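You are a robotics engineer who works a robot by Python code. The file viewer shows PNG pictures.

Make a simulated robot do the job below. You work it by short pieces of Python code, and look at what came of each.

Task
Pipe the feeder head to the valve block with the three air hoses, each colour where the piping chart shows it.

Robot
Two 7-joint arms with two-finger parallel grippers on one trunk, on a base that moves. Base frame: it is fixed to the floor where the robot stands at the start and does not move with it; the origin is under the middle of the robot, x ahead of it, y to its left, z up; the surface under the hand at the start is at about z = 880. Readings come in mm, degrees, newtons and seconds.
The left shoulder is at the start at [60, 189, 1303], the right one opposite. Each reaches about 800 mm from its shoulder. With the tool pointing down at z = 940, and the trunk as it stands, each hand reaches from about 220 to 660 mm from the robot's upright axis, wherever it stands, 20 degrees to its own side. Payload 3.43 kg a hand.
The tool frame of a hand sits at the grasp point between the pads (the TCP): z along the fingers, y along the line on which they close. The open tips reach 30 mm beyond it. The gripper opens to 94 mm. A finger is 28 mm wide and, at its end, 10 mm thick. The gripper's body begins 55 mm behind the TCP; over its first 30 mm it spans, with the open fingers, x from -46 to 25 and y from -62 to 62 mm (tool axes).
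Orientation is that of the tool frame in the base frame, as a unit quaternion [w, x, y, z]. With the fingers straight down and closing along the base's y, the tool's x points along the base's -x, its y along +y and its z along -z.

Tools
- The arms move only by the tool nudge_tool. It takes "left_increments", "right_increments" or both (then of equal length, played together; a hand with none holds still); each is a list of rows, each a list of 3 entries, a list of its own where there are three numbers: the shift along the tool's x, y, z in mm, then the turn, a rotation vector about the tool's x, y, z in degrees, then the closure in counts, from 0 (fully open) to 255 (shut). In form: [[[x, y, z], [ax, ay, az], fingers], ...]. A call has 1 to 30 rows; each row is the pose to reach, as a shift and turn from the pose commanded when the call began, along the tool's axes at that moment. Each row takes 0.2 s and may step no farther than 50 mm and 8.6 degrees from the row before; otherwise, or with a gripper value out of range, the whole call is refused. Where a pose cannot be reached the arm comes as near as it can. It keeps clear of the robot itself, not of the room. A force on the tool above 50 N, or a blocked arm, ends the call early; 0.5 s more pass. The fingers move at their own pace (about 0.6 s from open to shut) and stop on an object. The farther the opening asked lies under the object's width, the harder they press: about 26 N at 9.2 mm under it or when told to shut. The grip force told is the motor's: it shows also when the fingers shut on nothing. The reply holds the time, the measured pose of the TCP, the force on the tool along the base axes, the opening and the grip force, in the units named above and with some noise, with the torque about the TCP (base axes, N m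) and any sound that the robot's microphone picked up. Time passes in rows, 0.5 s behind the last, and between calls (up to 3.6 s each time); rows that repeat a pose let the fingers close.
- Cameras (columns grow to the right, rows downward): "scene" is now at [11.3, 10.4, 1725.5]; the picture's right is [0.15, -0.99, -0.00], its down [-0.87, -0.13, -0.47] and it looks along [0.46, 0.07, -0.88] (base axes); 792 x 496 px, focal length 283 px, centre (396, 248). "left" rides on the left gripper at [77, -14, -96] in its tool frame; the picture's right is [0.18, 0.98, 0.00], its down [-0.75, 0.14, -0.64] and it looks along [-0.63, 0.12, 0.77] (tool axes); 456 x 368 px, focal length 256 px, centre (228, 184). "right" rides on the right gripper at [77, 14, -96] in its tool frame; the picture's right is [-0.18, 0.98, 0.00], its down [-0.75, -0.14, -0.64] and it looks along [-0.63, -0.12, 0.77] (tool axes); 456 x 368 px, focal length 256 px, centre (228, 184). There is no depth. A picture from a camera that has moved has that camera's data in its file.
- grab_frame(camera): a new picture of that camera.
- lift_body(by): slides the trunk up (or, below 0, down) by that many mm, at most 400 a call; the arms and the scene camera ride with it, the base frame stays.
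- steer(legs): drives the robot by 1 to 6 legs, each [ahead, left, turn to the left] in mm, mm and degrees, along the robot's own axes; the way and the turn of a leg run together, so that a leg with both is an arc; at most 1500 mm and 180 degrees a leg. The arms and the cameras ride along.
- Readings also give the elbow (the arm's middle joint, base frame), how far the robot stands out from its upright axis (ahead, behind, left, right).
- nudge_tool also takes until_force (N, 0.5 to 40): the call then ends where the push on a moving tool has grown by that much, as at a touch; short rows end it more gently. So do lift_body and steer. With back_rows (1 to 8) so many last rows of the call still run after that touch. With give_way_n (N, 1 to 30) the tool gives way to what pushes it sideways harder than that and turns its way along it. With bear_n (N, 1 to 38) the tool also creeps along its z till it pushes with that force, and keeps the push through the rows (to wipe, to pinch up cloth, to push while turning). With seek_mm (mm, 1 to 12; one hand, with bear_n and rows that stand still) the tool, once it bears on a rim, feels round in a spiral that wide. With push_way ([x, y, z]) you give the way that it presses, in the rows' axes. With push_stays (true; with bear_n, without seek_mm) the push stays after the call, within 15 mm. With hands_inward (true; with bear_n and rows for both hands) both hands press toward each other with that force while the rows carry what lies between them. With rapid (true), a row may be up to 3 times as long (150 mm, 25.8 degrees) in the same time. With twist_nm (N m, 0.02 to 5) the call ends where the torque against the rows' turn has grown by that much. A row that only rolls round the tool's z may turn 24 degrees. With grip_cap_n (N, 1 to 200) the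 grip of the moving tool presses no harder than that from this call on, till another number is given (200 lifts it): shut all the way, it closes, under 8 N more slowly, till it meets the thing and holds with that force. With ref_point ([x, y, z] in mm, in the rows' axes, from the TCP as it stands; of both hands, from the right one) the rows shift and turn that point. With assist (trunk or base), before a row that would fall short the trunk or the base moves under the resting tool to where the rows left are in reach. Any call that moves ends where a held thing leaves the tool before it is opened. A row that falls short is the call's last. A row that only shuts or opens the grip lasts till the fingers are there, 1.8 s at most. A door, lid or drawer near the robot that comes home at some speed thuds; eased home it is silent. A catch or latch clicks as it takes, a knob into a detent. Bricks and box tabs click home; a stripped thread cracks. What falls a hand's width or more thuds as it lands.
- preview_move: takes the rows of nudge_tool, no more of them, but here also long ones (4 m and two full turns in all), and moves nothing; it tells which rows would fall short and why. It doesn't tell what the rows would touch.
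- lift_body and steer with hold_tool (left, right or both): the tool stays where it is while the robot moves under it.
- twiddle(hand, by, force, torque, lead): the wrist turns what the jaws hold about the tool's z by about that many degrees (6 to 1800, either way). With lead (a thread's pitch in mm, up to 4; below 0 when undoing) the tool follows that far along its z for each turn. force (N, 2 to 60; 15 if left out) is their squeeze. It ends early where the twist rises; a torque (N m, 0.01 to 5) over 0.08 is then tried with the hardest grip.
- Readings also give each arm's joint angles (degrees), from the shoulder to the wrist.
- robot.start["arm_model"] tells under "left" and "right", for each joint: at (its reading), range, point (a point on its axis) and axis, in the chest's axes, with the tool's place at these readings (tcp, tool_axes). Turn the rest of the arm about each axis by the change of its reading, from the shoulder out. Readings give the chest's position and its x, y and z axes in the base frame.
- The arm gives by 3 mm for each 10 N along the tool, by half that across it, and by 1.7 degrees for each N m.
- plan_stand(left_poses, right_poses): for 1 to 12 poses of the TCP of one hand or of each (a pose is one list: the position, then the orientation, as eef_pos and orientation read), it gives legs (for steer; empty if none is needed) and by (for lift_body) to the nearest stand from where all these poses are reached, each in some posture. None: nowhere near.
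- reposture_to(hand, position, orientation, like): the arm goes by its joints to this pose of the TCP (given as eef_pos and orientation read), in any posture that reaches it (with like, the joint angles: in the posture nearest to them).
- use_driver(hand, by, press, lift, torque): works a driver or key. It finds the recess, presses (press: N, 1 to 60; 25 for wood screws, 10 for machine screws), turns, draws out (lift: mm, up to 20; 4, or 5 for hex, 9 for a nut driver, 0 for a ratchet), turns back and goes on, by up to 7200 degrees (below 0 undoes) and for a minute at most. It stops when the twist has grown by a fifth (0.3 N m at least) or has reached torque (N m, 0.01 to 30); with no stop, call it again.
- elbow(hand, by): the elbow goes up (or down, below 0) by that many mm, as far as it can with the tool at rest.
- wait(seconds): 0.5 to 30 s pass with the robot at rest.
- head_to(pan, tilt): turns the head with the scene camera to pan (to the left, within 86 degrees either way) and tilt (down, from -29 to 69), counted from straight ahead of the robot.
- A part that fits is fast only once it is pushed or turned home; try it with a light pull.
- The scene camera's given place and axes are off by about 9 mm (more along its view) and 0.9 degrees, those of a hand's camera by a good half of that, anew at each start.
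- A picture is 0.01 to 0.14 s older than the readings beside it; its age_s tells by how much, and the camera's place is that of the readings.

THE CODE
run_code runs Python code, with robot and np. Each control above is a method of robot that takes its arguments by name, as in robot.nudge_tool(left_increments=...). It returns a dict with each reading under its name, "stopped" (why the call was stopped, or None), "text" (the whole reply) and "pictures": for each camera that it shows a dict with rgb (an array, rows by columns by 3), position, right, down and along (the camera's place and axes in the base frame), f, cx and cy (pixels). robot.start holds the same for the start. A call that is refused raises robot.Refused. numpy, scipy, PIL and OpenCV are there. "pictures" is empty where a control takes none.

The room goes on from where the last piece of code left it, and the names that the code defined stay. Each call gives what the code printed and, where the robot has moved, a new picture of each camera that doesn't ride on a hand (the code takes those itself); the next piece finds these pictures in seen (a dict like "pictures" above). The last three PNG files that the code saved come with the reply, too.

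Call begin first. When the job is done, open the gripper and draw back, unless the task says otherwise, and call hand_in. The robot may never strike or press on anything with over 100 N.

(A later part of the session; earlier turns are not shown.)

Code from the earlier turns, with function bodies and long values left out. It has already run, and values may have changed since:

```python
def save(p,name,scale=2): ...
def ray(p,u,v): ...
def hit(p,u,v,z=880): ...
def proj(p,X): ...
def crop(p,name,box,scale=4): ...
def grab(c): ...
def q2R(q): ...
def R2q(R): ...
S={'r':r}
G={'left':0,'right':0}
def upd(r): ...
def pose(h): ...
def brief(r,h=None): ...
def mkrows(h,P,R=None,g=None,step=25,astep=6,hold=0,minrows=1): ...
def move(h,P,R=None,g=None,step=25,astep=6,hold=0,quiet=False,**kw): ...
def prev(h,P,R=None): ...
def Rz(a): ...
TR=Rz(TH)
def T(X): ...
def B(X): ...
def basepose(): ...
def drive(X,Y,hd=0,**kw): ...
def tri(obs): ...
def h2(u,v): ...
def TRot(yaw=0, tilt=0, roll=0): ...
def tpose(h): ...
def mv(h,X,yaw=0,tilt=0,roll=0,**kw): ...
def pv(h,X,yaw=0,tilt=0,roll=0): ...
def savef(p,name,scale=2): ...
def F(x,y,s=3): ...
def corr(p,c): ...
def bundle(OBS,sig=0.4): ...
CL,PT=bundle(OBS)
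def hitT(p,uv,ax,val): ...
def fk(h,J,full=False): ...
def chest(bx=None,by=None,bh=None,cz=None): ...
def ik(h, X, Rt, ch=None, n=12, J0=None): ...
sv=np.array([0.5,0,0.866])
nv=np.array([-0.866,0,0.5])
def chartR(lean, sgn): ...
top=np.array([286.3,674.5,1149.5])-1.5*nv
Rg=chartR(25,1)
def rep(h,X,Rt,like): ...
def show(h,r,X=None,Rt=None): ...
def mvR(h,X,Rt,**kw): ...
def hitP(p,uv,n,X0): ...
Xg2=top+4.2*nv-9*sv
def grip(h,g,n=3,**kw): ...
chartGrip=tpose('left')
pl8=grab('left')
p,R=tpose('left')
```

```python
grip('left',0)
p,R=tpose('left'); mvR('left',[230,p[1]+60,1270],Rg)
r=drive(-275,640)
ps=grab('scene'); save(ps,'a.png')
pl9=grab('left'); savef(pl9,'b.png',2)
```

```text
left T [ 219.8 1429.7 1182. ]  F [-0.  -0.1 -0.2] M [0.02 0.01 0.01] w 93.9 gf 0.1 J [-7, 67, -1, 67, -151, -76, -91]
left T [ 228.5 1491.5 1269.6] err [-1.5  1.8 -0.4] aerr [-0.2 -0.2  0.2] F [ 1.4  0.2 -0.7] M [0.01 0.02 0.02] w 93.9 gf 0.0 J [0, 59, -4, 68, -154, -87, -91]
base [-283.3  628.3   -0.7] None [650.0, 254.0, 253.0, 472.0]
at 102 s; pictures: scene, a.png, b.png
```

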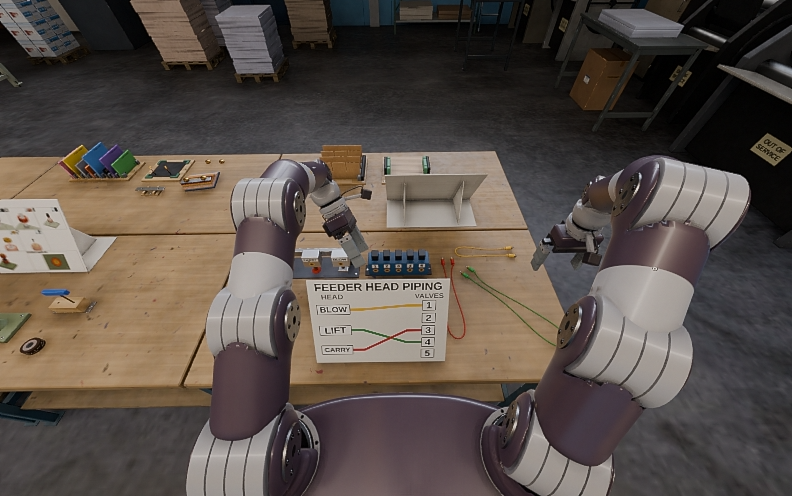

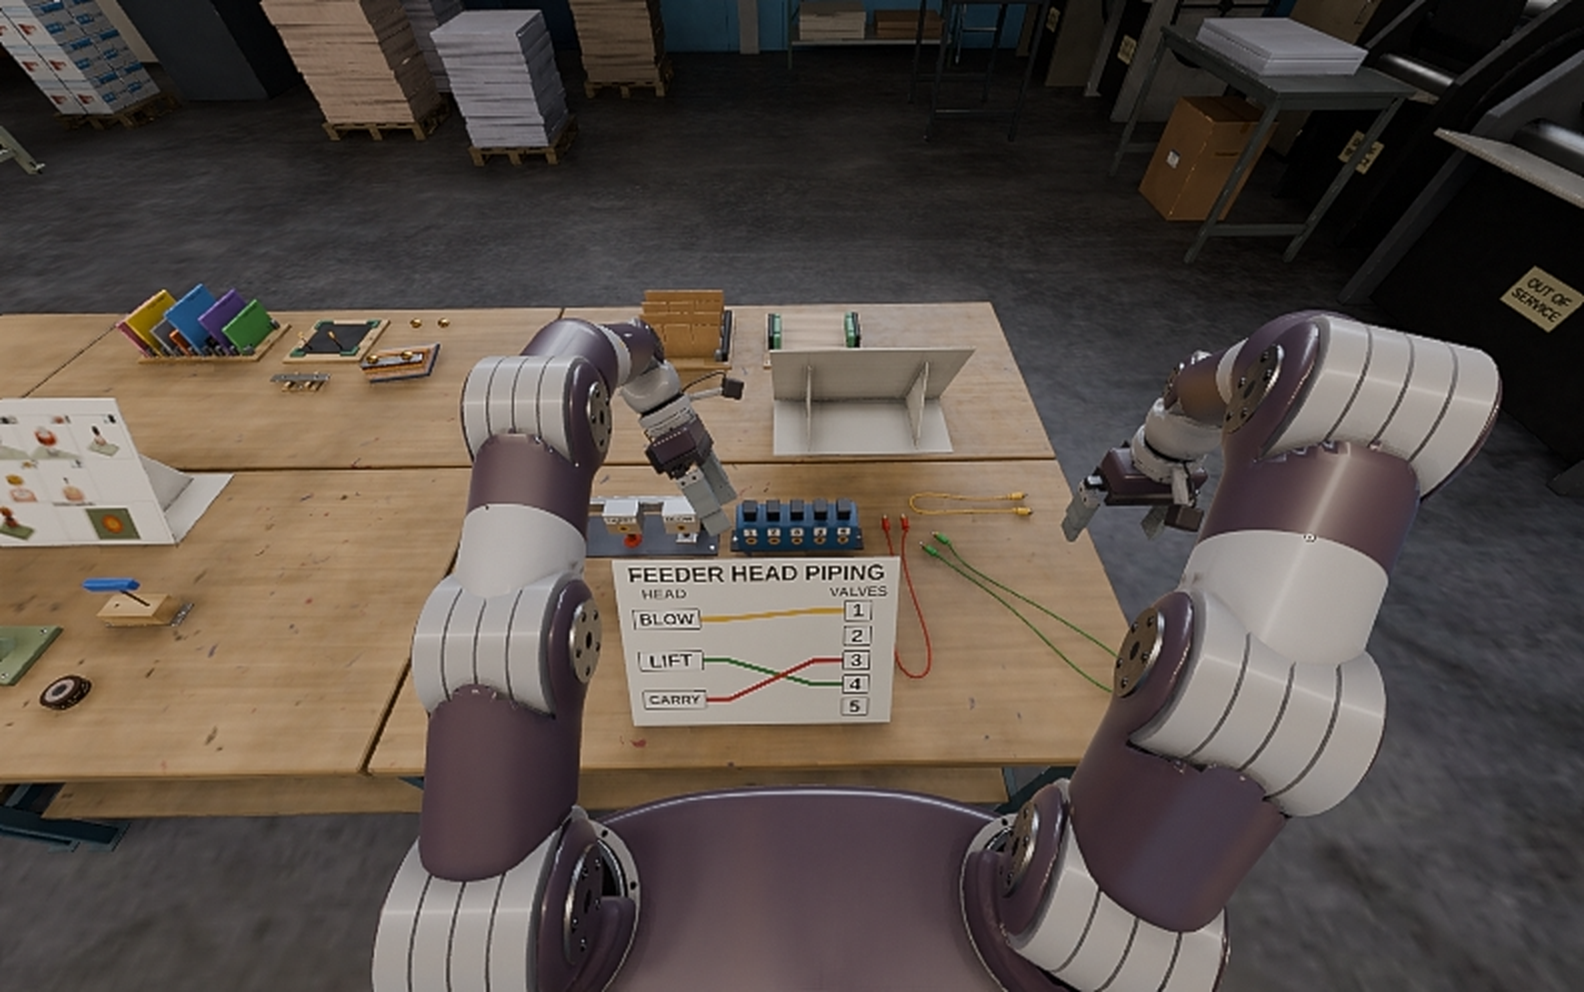

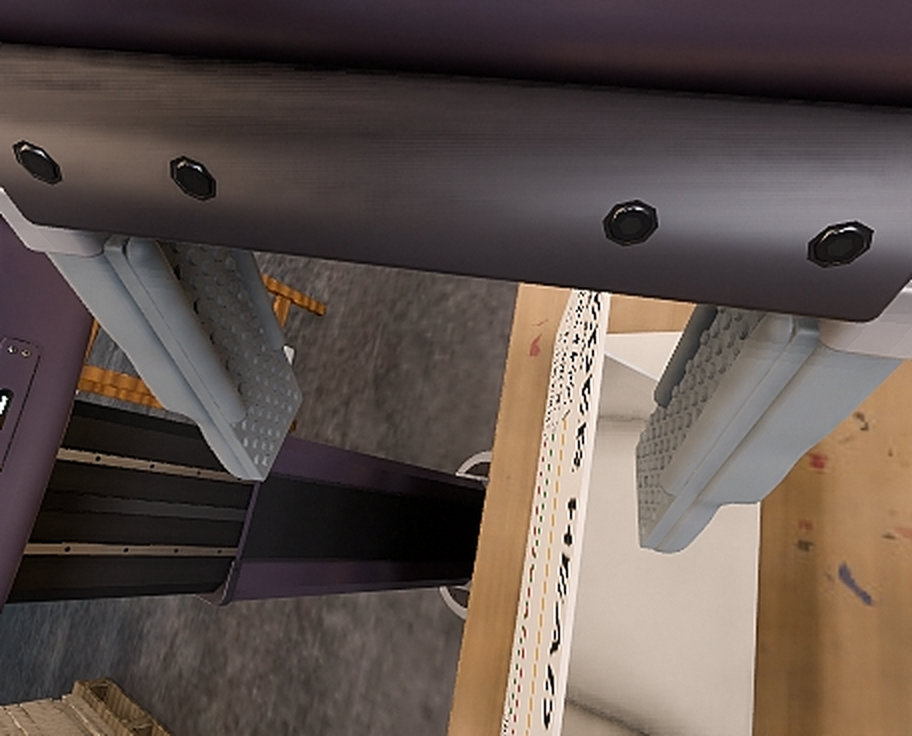

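```python
drive(-235,640)
mvR('left',[255,705,1205],Rg)
pl9=grab('left'); savef(pl9,'a.png',3)
ps=grab('scene'); crop(ps,'b.png',(280,240,500,400),6)
```

```text
base [-233.8  644.8   -0.7] None [655.0, 255.0, 254.0, 470.0]
left T [ 250.4  704.4 1207.8] err [-4.6 -0.6  2.8] aerr [-0.2 -0.1  0. ] F [-0.3  0.7  0.2] M [-0.01 -0.04  0.  ] w 93.9 gf 0.0 J [-3, 60, 1, 72, -152, -76, -93]
at 105 s; pictures: scene, a.png, b.png
```

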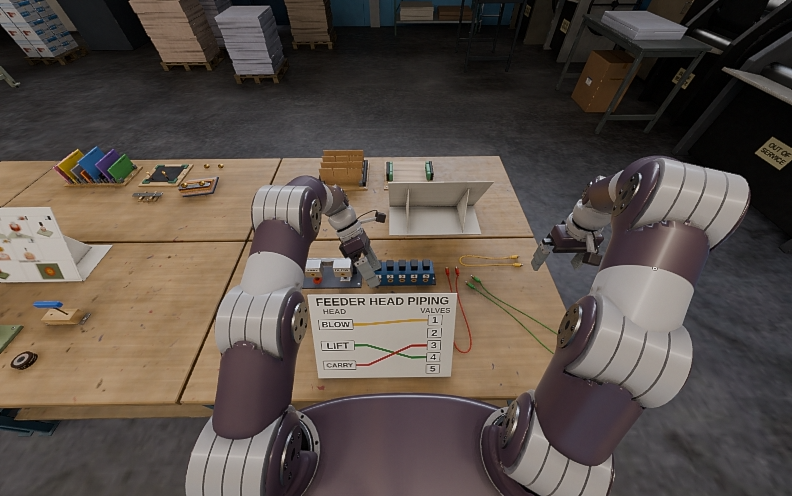

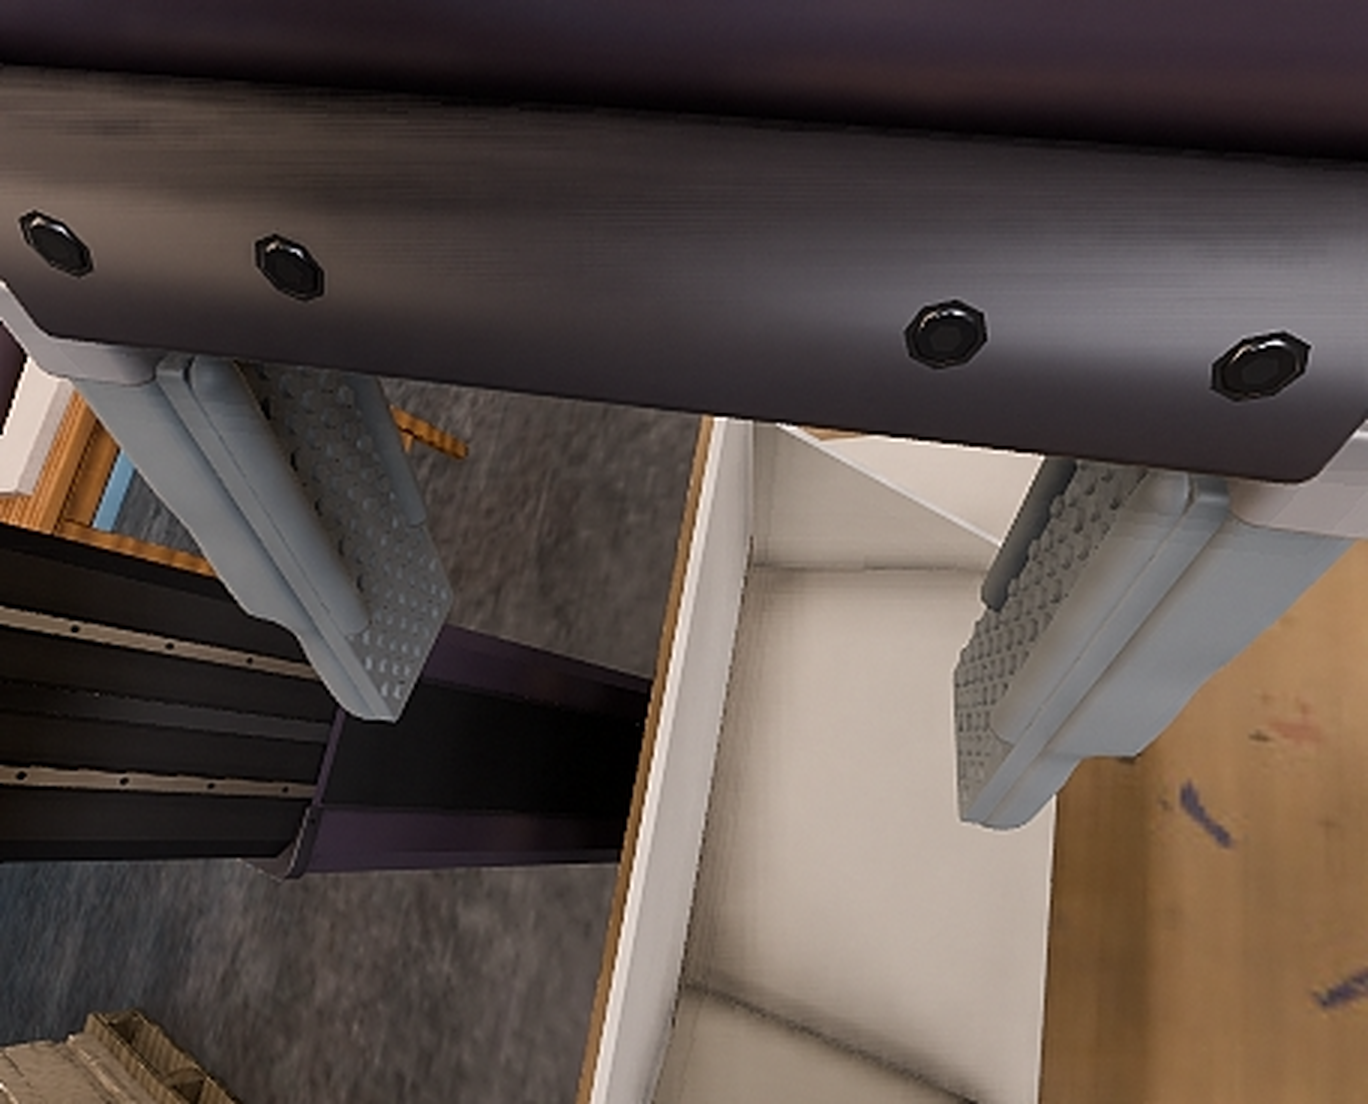

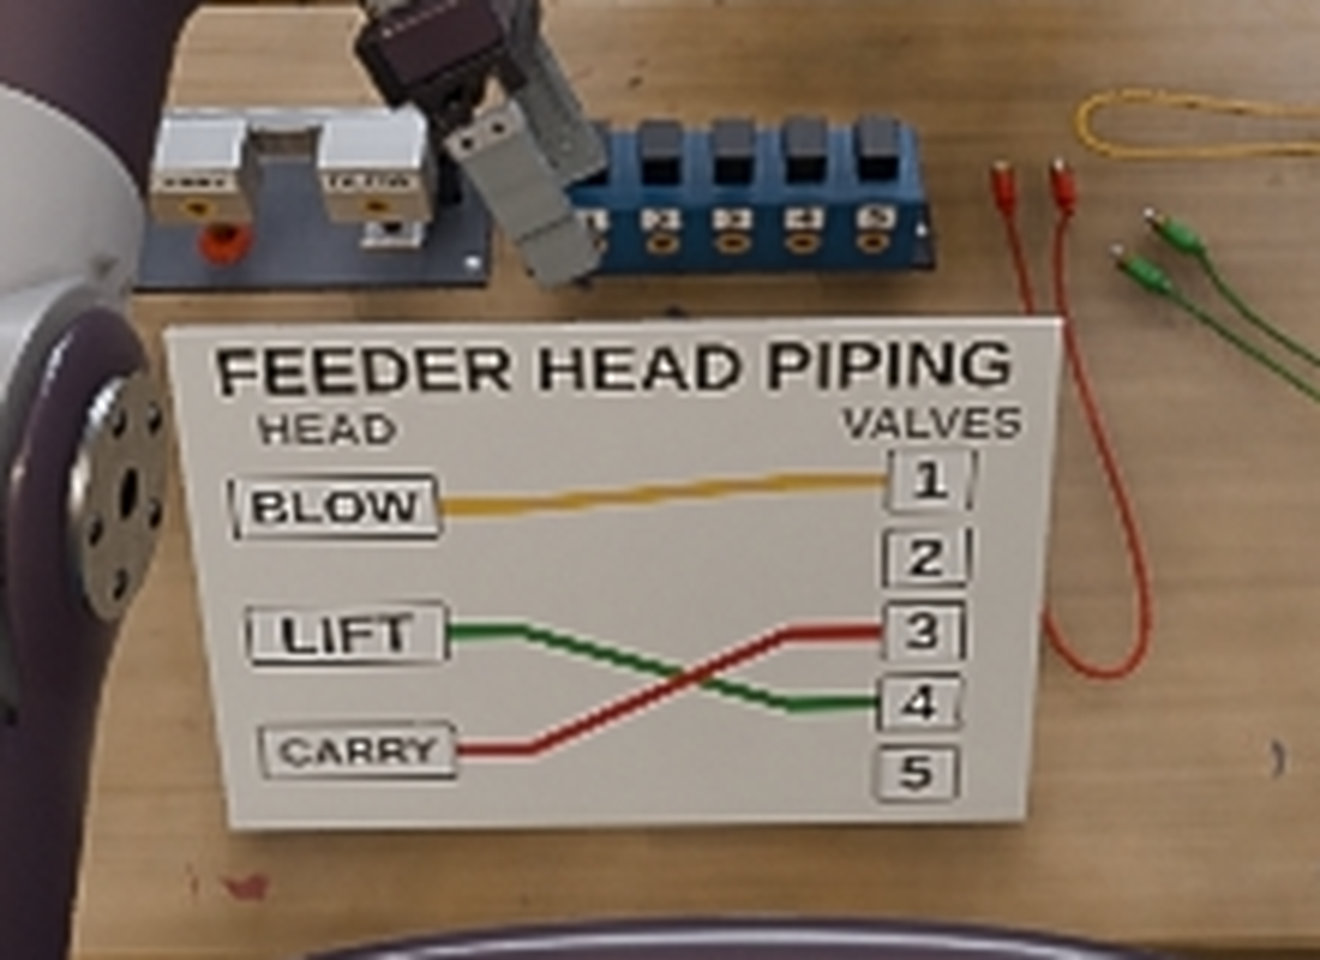

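```python
q=corr(pl9,CL)
E=[hitT(q,F(*uv),2,1151) for uv in [(719,420),(661,760),(599,1100)]]
print(np.round(E,1))
for uv in [(1056,800),(1040,1100)]: print('rear',hitT(q,F(*uv),2,888).round(1))
for uv in [(850,568),(820,1035)]: print('gusset',hitT(q,F(*uv),2,888).round(1))
top2=E[1].copy(); top2[1]=674
Xg3=top2-1.5*nv-16*sv
mvR('left',Xg3-30*Rg[:,2],Rg,until_force=4)
mvR('left',Xg3,Rg,until_force=4)
grip('left',200)
pl8=grab('left'); savef(pl8,'a.png',3)
for i in range(4):
    r=upd(robot.wait(seconds=0.5)); print(tpose('left')[0].round(1),basepose())
```

```text
[[ 208.6  767.5 1151. ]
 [ 208.4  681.2 1151. ]
 [ 207.2  610.8 1151. ]]
rear [247.5 690.1 888. ]
rear [246.7 564.8 888. ]
gusset [130.6 803.2 888. ]
gusset [144.  556.9 888. ]
left T [ 216.3  685.8 1157.5] err [ 0.9 -0.9 -2.4] aerr [0.4 0.  0. ] F [-0.8 -0.3 -0.9] M [-0.04 -0.02  0.02] w 93.9 gf 0.2 J [-6, 60, 6, 78, -149, -66, -97]
left T [ 202.5  673.6 1136.7] err [ 0.8 -0.4  0.3] aerr [-0.1 -0.1  0.2] F [0.9 1.  0.3] M [ 0.02 -0.   -0.01] w 93.9 gf 0.1 J [-7, 60, 8, 80, -147, -62, -99]
left T [ 202.1  673.5 1136.7]  F [0.  0.1 0.1] M [ 0.02 -0.    0.02] w 20.6 gf 0.1 J [-8, 60, 8, 80, -147, -62, -99]
[ 202.1  673.6 1136.7] (np.float64(-234.1304726682389), np.float64(644.7756290122534), -0.6999999999999886)
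[ 202.1  673.6 1136.7] (np.float64(-234.1304726682389), np.float64(644.7756290122534), -0.6999999999999886)
[ 202.1  673.6 1136.7] (np.float64(-234.1304726682389), np.float64(644.7756290122534), -0.6999999999999886)
[ 202.1  673.6 1136.7] (np.float64(-234.1304726682389), np.float64(644.7756290122534), -0.6999999999999886)
at 113 s; pictures: scene, a.png
```

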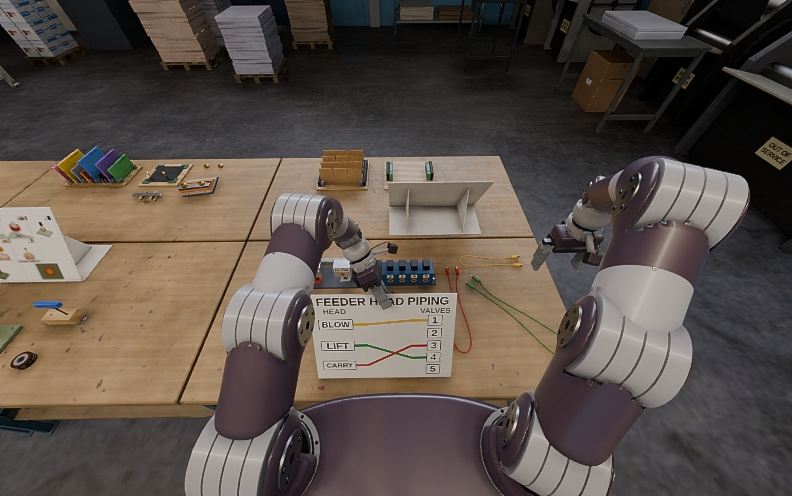

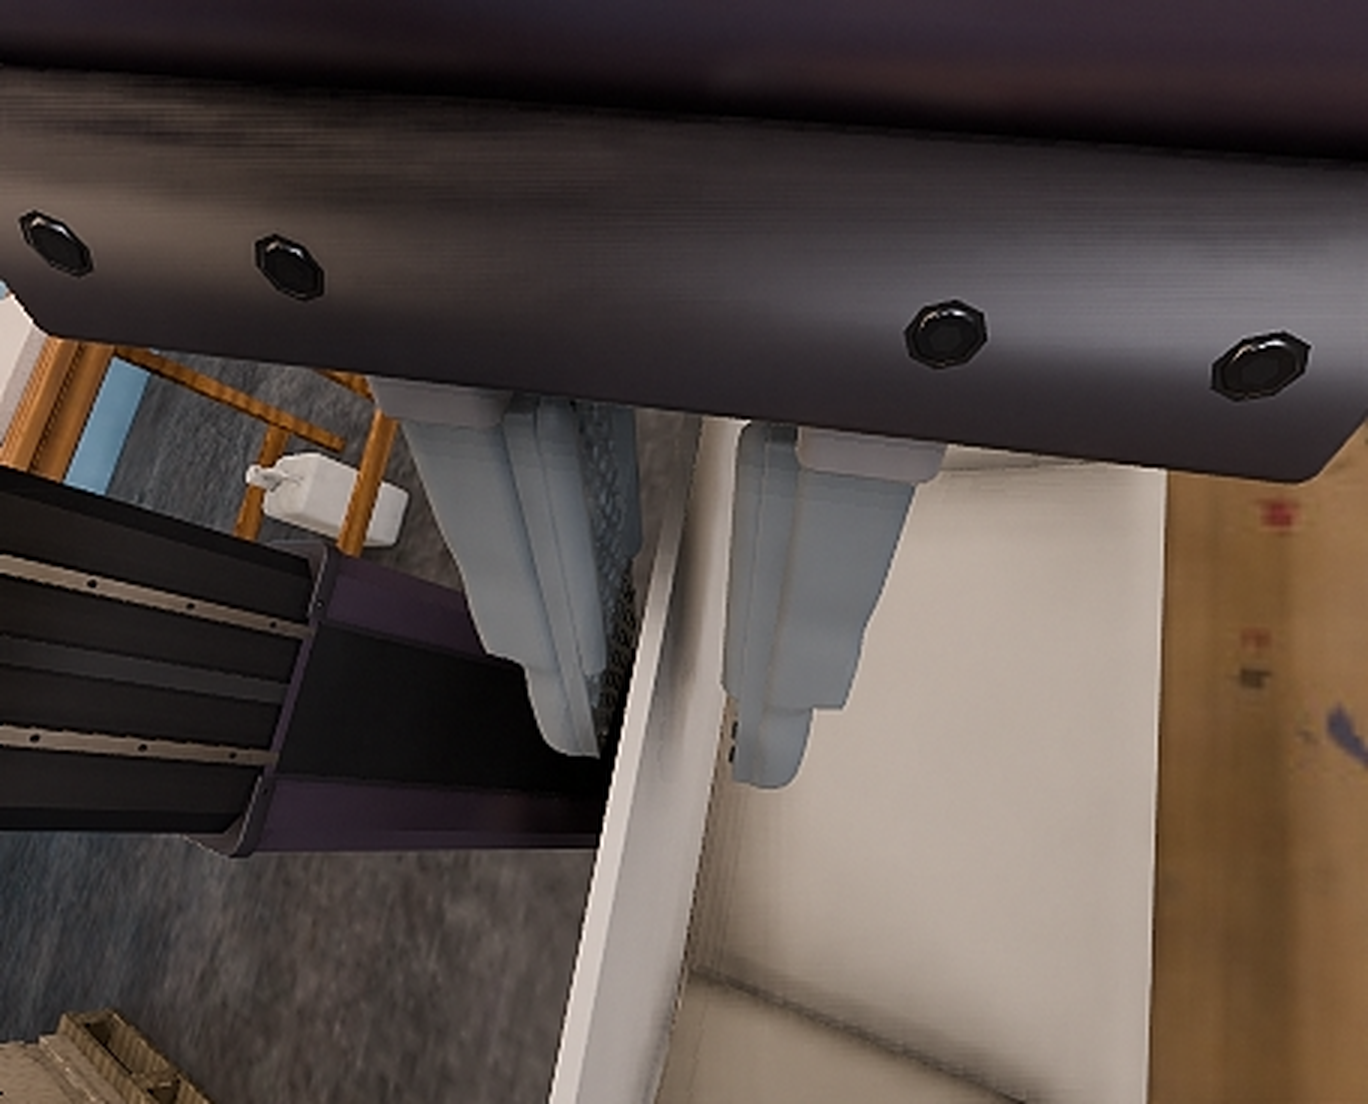

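```python
p,_=tpose('left'); mvR('left',p+3.3*nv,Rg)
grip('left',235)
grip('left',255,n=4)
p,R=tpose('left'); chartGrip2=(p,R)
r=mvR('left',p+np.array([0,0,6]),R,step=1.5,hold=2)
pa=grab('left'); savef(pa,'a.png',2)
if not r['stopped']:
    r=mvR('left',p+np.array([-48,0,6]),R,step=3,hold=2,until_force=5)
    pb=grab('left'); savef(pb,'b.png',2)
```

```text
left T [ 199.8  674.2 1138.7] err [0.6 0.5 0.3] aerr [0.  0.2 0.2] F [0.3 0.6 0.5] M [ 0.    0.   -0.01] w 20.6 gf 0.0 J [-8, 60, 9, 81, -147, -62, -99]
left T [ 200.   674.3 1138.7]  F [ 0.7 -0.3 -0.3] M [-0.01 -0.    0.01] w 7.9 gf 1.9 J [-7, 60, 9, 80, -146, -62, -99]
left T [ 199.9  674.4 1138.2]  F [ 0.4  0.2 -0. ] M [-0.12  0.01  0.01] w 7.1 gf 25.9 J [-7, 60, 9, 80, -146, -62, -100]
left T [ 200.8  674.  1143.8] err [ 0.9 -0.4 -0.4] aerr [ 0.2 -0.2  0. ] F [ 0.6 -0.2 -2.7] M [-0.03 -0.13  0.04] w 7.2 gf 25.8 J [-8, 59, 9, 81, -146, -62, -99]
left T [ 150.6  675.9 1145.6] err [-1.3  1.5  1.4] aerr [ 0.3 -0.1  0.2] F [-0.   0.3 -2.7] M [ 0.01 -0.14  0.01] w 7.2 gf 25.6 J [-8, 51, 14, 92, -143, -55, -105]
at 122 s; pictures: scene, a.png, b.png
```

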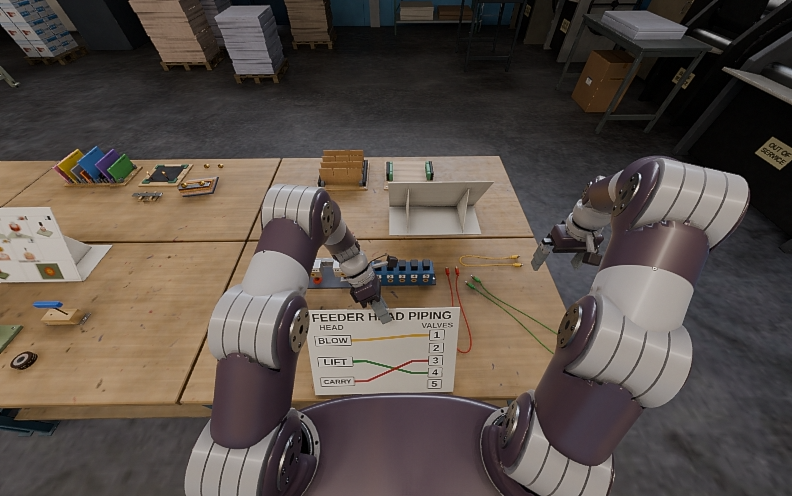

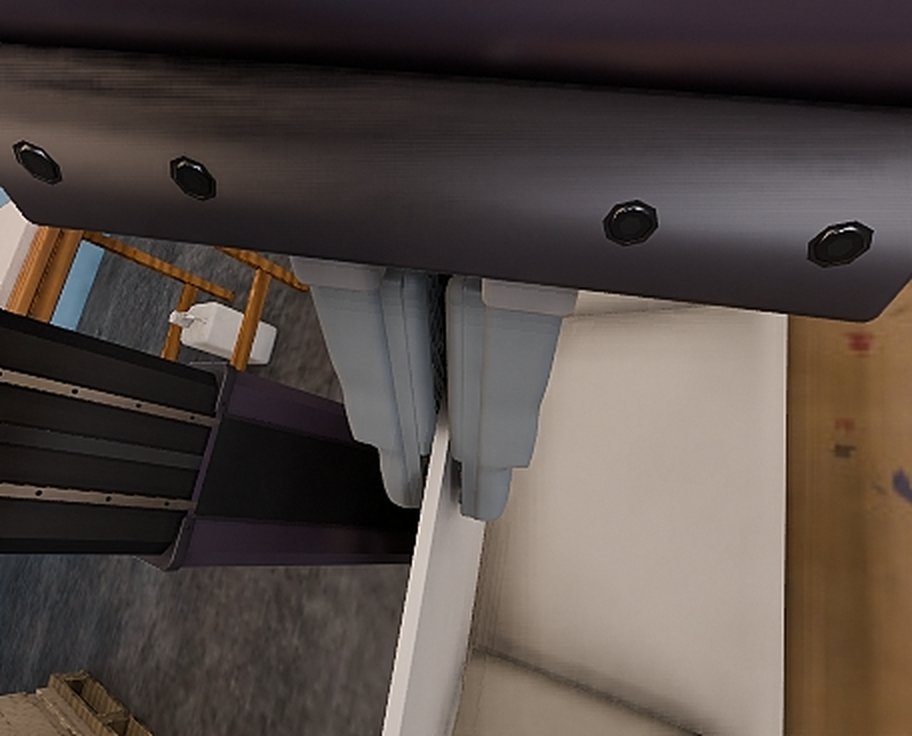

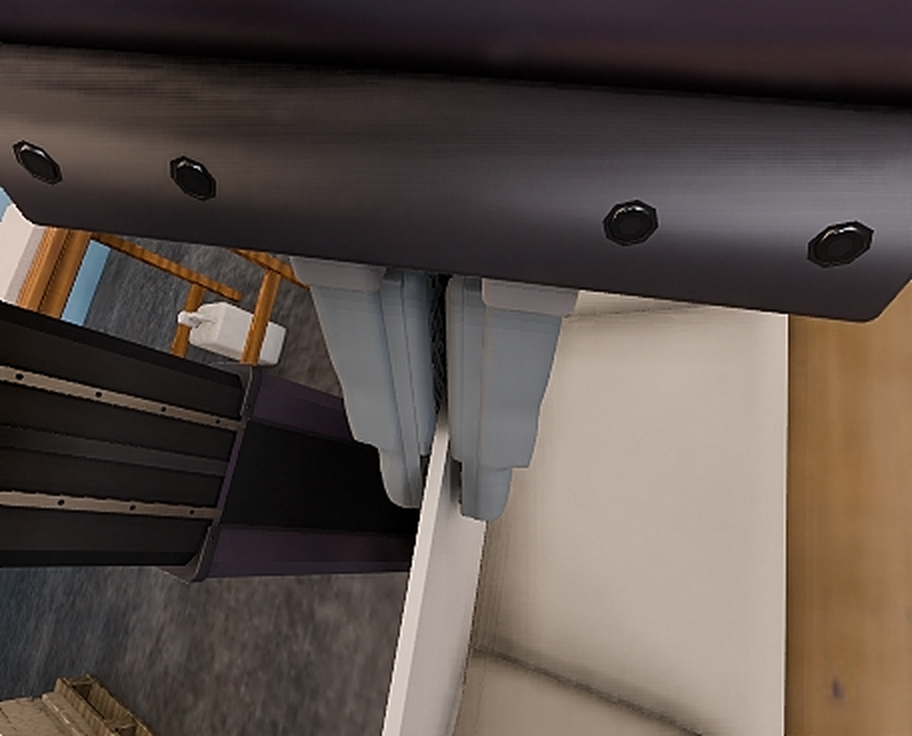

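```python
p,R=tpose('left')
r=mvR('left',p+np.array([0,0,-8]),R,step=1.5,hold=2,until_force=4)
grip('left',215)
grip('left',120)
chartParkGrip=tpose('left')
p,R=tpose('left')
mvR('left',p-80*R[:,2],Rg,step=12)
mvR('left',[210,760,1290],Rg)
ps=grab('scene'); crop(ps,'b.png',(280,240,500,420),6)
```

```text
left T [ 153.3  674.7 1138.6] err [ 2.7 -1.1  1. ] aerr [-0.2  0.2 -0.1] F [-0.2 -1.4 -2.6] M [-0.05 -0.14 -0.04] w 7.1 gf 26.1 J [-8, 52, 14, 91, -143, -55, -105]
STOPPED stopped in row 7 (left hand): the force on the tool changed by as much as was asked; the commanded pose now lies on the row's line, as far along as the tool got
  >> ["stopped in row 7 (left hand): the force on the tool changed by as much as was asked; the commanded pose now lies on the row's line, as far along as the tool got"]
left T [ 150.9  675.3 1139.1]  F [-0.2 -0.3 -0.7] M [ 0.02  0.06 -0.04] w 14.9 gf 0.1 J [-8, 52, 14, 91, -143, -55, -105]
left T [ 151.1  675.3 1139.3]  F [-0.1 -0.   0.2] M [ 0.02  0.01 -0.02] w 49.5 gf 0.0 J [-8, 52, 14, 91, -143, -55, -105]
left T [ 188.2  708.9 1201.6] err [ 0.4 -0.5 -0.1] aerr [-0.2 -0.1  0. ] F [ 0.7 -0.2  0.2] M [ 0.03 -0.   -0.02] w 49.5 gf 0.0 J [-3, 48, 9, 88, -150, -65, -100]
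left T [ 208.2  761.  1291. ] err [-1.8  1.   1. ] aerr [-0.2 -0.1  0. ] F [0.1 0.8 0.5] M [0.01 0.02 0.03] w 49.5 gf 0.0 J [3, 43, 4, 86, -156, -80, -97]
at 129 s; pictures: scene, b.png
```

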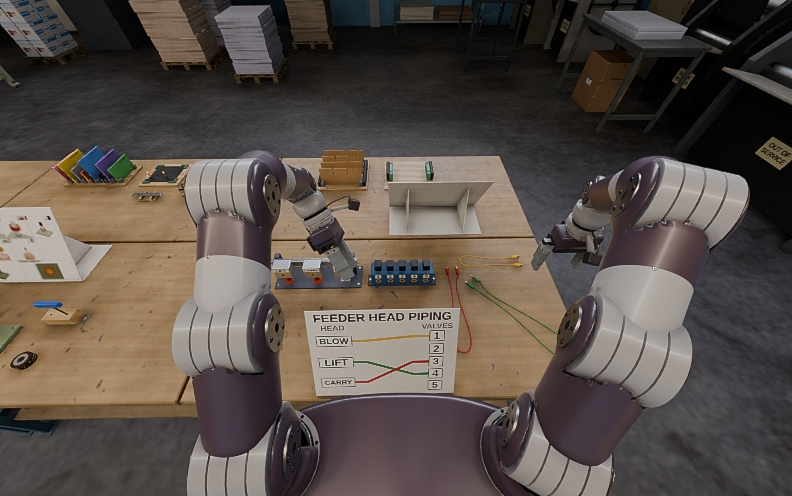

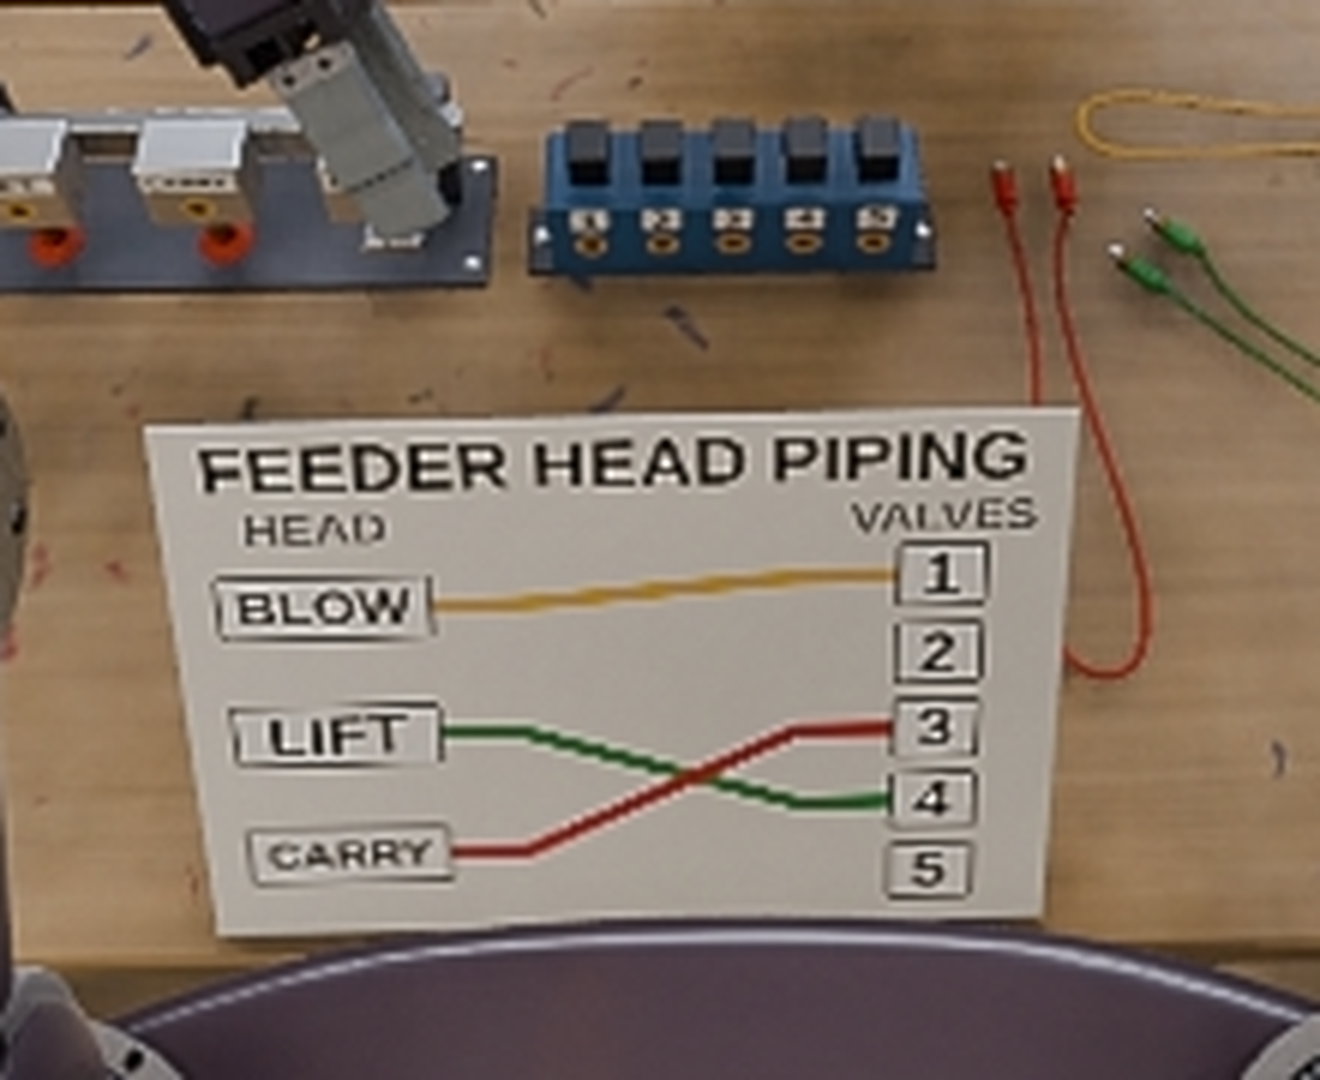

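```python
def TT(yaw=0,tilt=0,roll=0): return TR.T@TRot(yaw,tilt,roll)
so=ik('left',[250,800,1290],TT(0,10),n=1,J0=[0,40,5,85,0,45,0]); print(so)
rep('left',[250,800,1290],TT(0,10),so[0])
grip('left',0)
drive(-230,440)
for X,t in [([350,610,1100],10),([350,610,1020],10),([350,610,955],10),([430,430,915],10),([400,330,915],10)]:
  for cz in (1400,1330,1280):
    print(X,cz,[s.round().astype(int).tolist() for s in ik('left',X,TT(0,t),chest(cz=cz),n=1,J0=[0,60,20,60,0,30,0])])
```

```text
[array([ -4.19038618,  25.06248365,   6.92545607, 105.54459451,
        -1.58546682,  32.56129056,   6.15661325])]
left T [ 250.8  798.5 1291.1] err [ 0.8 -1.5  1.1] aerr [ 0.1 -0.1  0.1] F [-0.5 -0.2  0.1] M [-0.01 -0.01  0.  ] w 49.5 gf 0.1 J [-4, 25, 5, 108, -2, 32, 6]
left T [ 250.9  798.5 1290.7]  F [-0.1  0.1  0.2] M [ 0.03 -0.02 -0.01] w 93.9 gf 0.2 J [-4, 26, 5, 108, -2, 32, 6]
base [-229.7  442.7   -1.1] None [518.0, 254.0, 256.0, 473.0]
[350, 610, 1100] 1400 [[-1, 59, 11, 74, -1, 25, 3]]
[350, 610, 1100] 1330 [[-1, 51, 8, 80, -1, 31, 3]]
[350, 610, 1100] 1280 [[-1, 46, 6, 81, -1, 37, 3]]
[350, 610, 1020] 1400 [[-1, 72, 11, 66, -1, 21, 4]]
[350, 610, 1020] 1330 [[-1, 61, 10, 74, -1, 25, 3]]
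[350, 610, 1020] 1280 [[-1, 55, 9, 78, -1, 28, 3]]
[350, 610, 955] 1400 [[-1, 84, 11, 55, -1, 21, 4]]
[350, 610, 955] 1330 [[-1, 71, 11, 66, -1, 21, 4]]
[350, 610, 955] 1280 [[-1, 63, 11, 73, -1, 24, 3]]
[430, 430, 915] 1400 []
[430, 430, 915] 1330 []
[430, 430, 915] 1280 []
[400, 330, 915] 1400 []
[400, 330, 915] 1330 []
[400, 330, 915] 1280 []
at 136 s; pictures: scene
```

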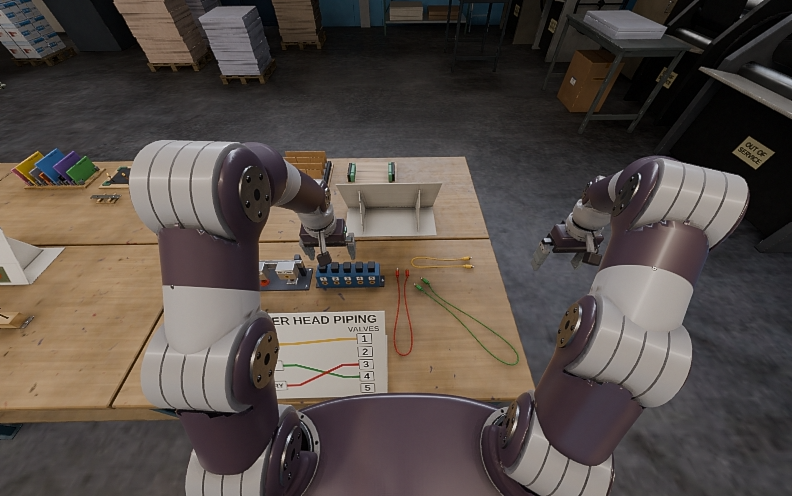

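```python
mv('left',[340,610,1280],tilt=12)
r=upd(robot.lift_body(by=-105)); show('left',r); print(r['chest position'])
mv('left',[345,610,1070],tilt=10)
v1=grab('left'); savef(v1,'a.png',3)
mv('left',[335,605,985],tilt=10,until_force=5)
v2=grab('left'); savef(v2,'b.png',3)
```

```text
left T [ 341.5  612.5 1279.4] err [ 1.5  2.5 -0.6] aerr [-0.3  0.2 -0.2] F [0.3 0.4 0. ] w 93.9 gf 0.1 J [-1, 40, 1, 88, 0, 39, 2]
left T [ 341.1  612.5 1175.6]  F [-0.6 -0.5  1. ] M [ 0.01  0.   -0.04] w 93.9 gf 0.0 J [-1, 40, 1, 88, 0, 39, 2]
[918.0, 438.5, 1302.3]
left T [ 344.7  608.4 1069. ] err [-0.3 -1.6 -1. ] aerr [ 0.3 -0.2 -0.1] F [ 0.2 -0.   0.2] w 93.9 gf 0.1 J [-1, 52, 6, 83, -1, 30, 3]
left T [335.6 604.4 984. ] err [ 0.6 -0.6 -1. ] aerr [0.2 0.2 0.3] F [ 0.5 -0.2  0.2] w 93.9 gf 0.1 J [-2, 60, 9, 80, -1, 21, 4]
at 144 s; pictures: scene, a.png, b.png
```

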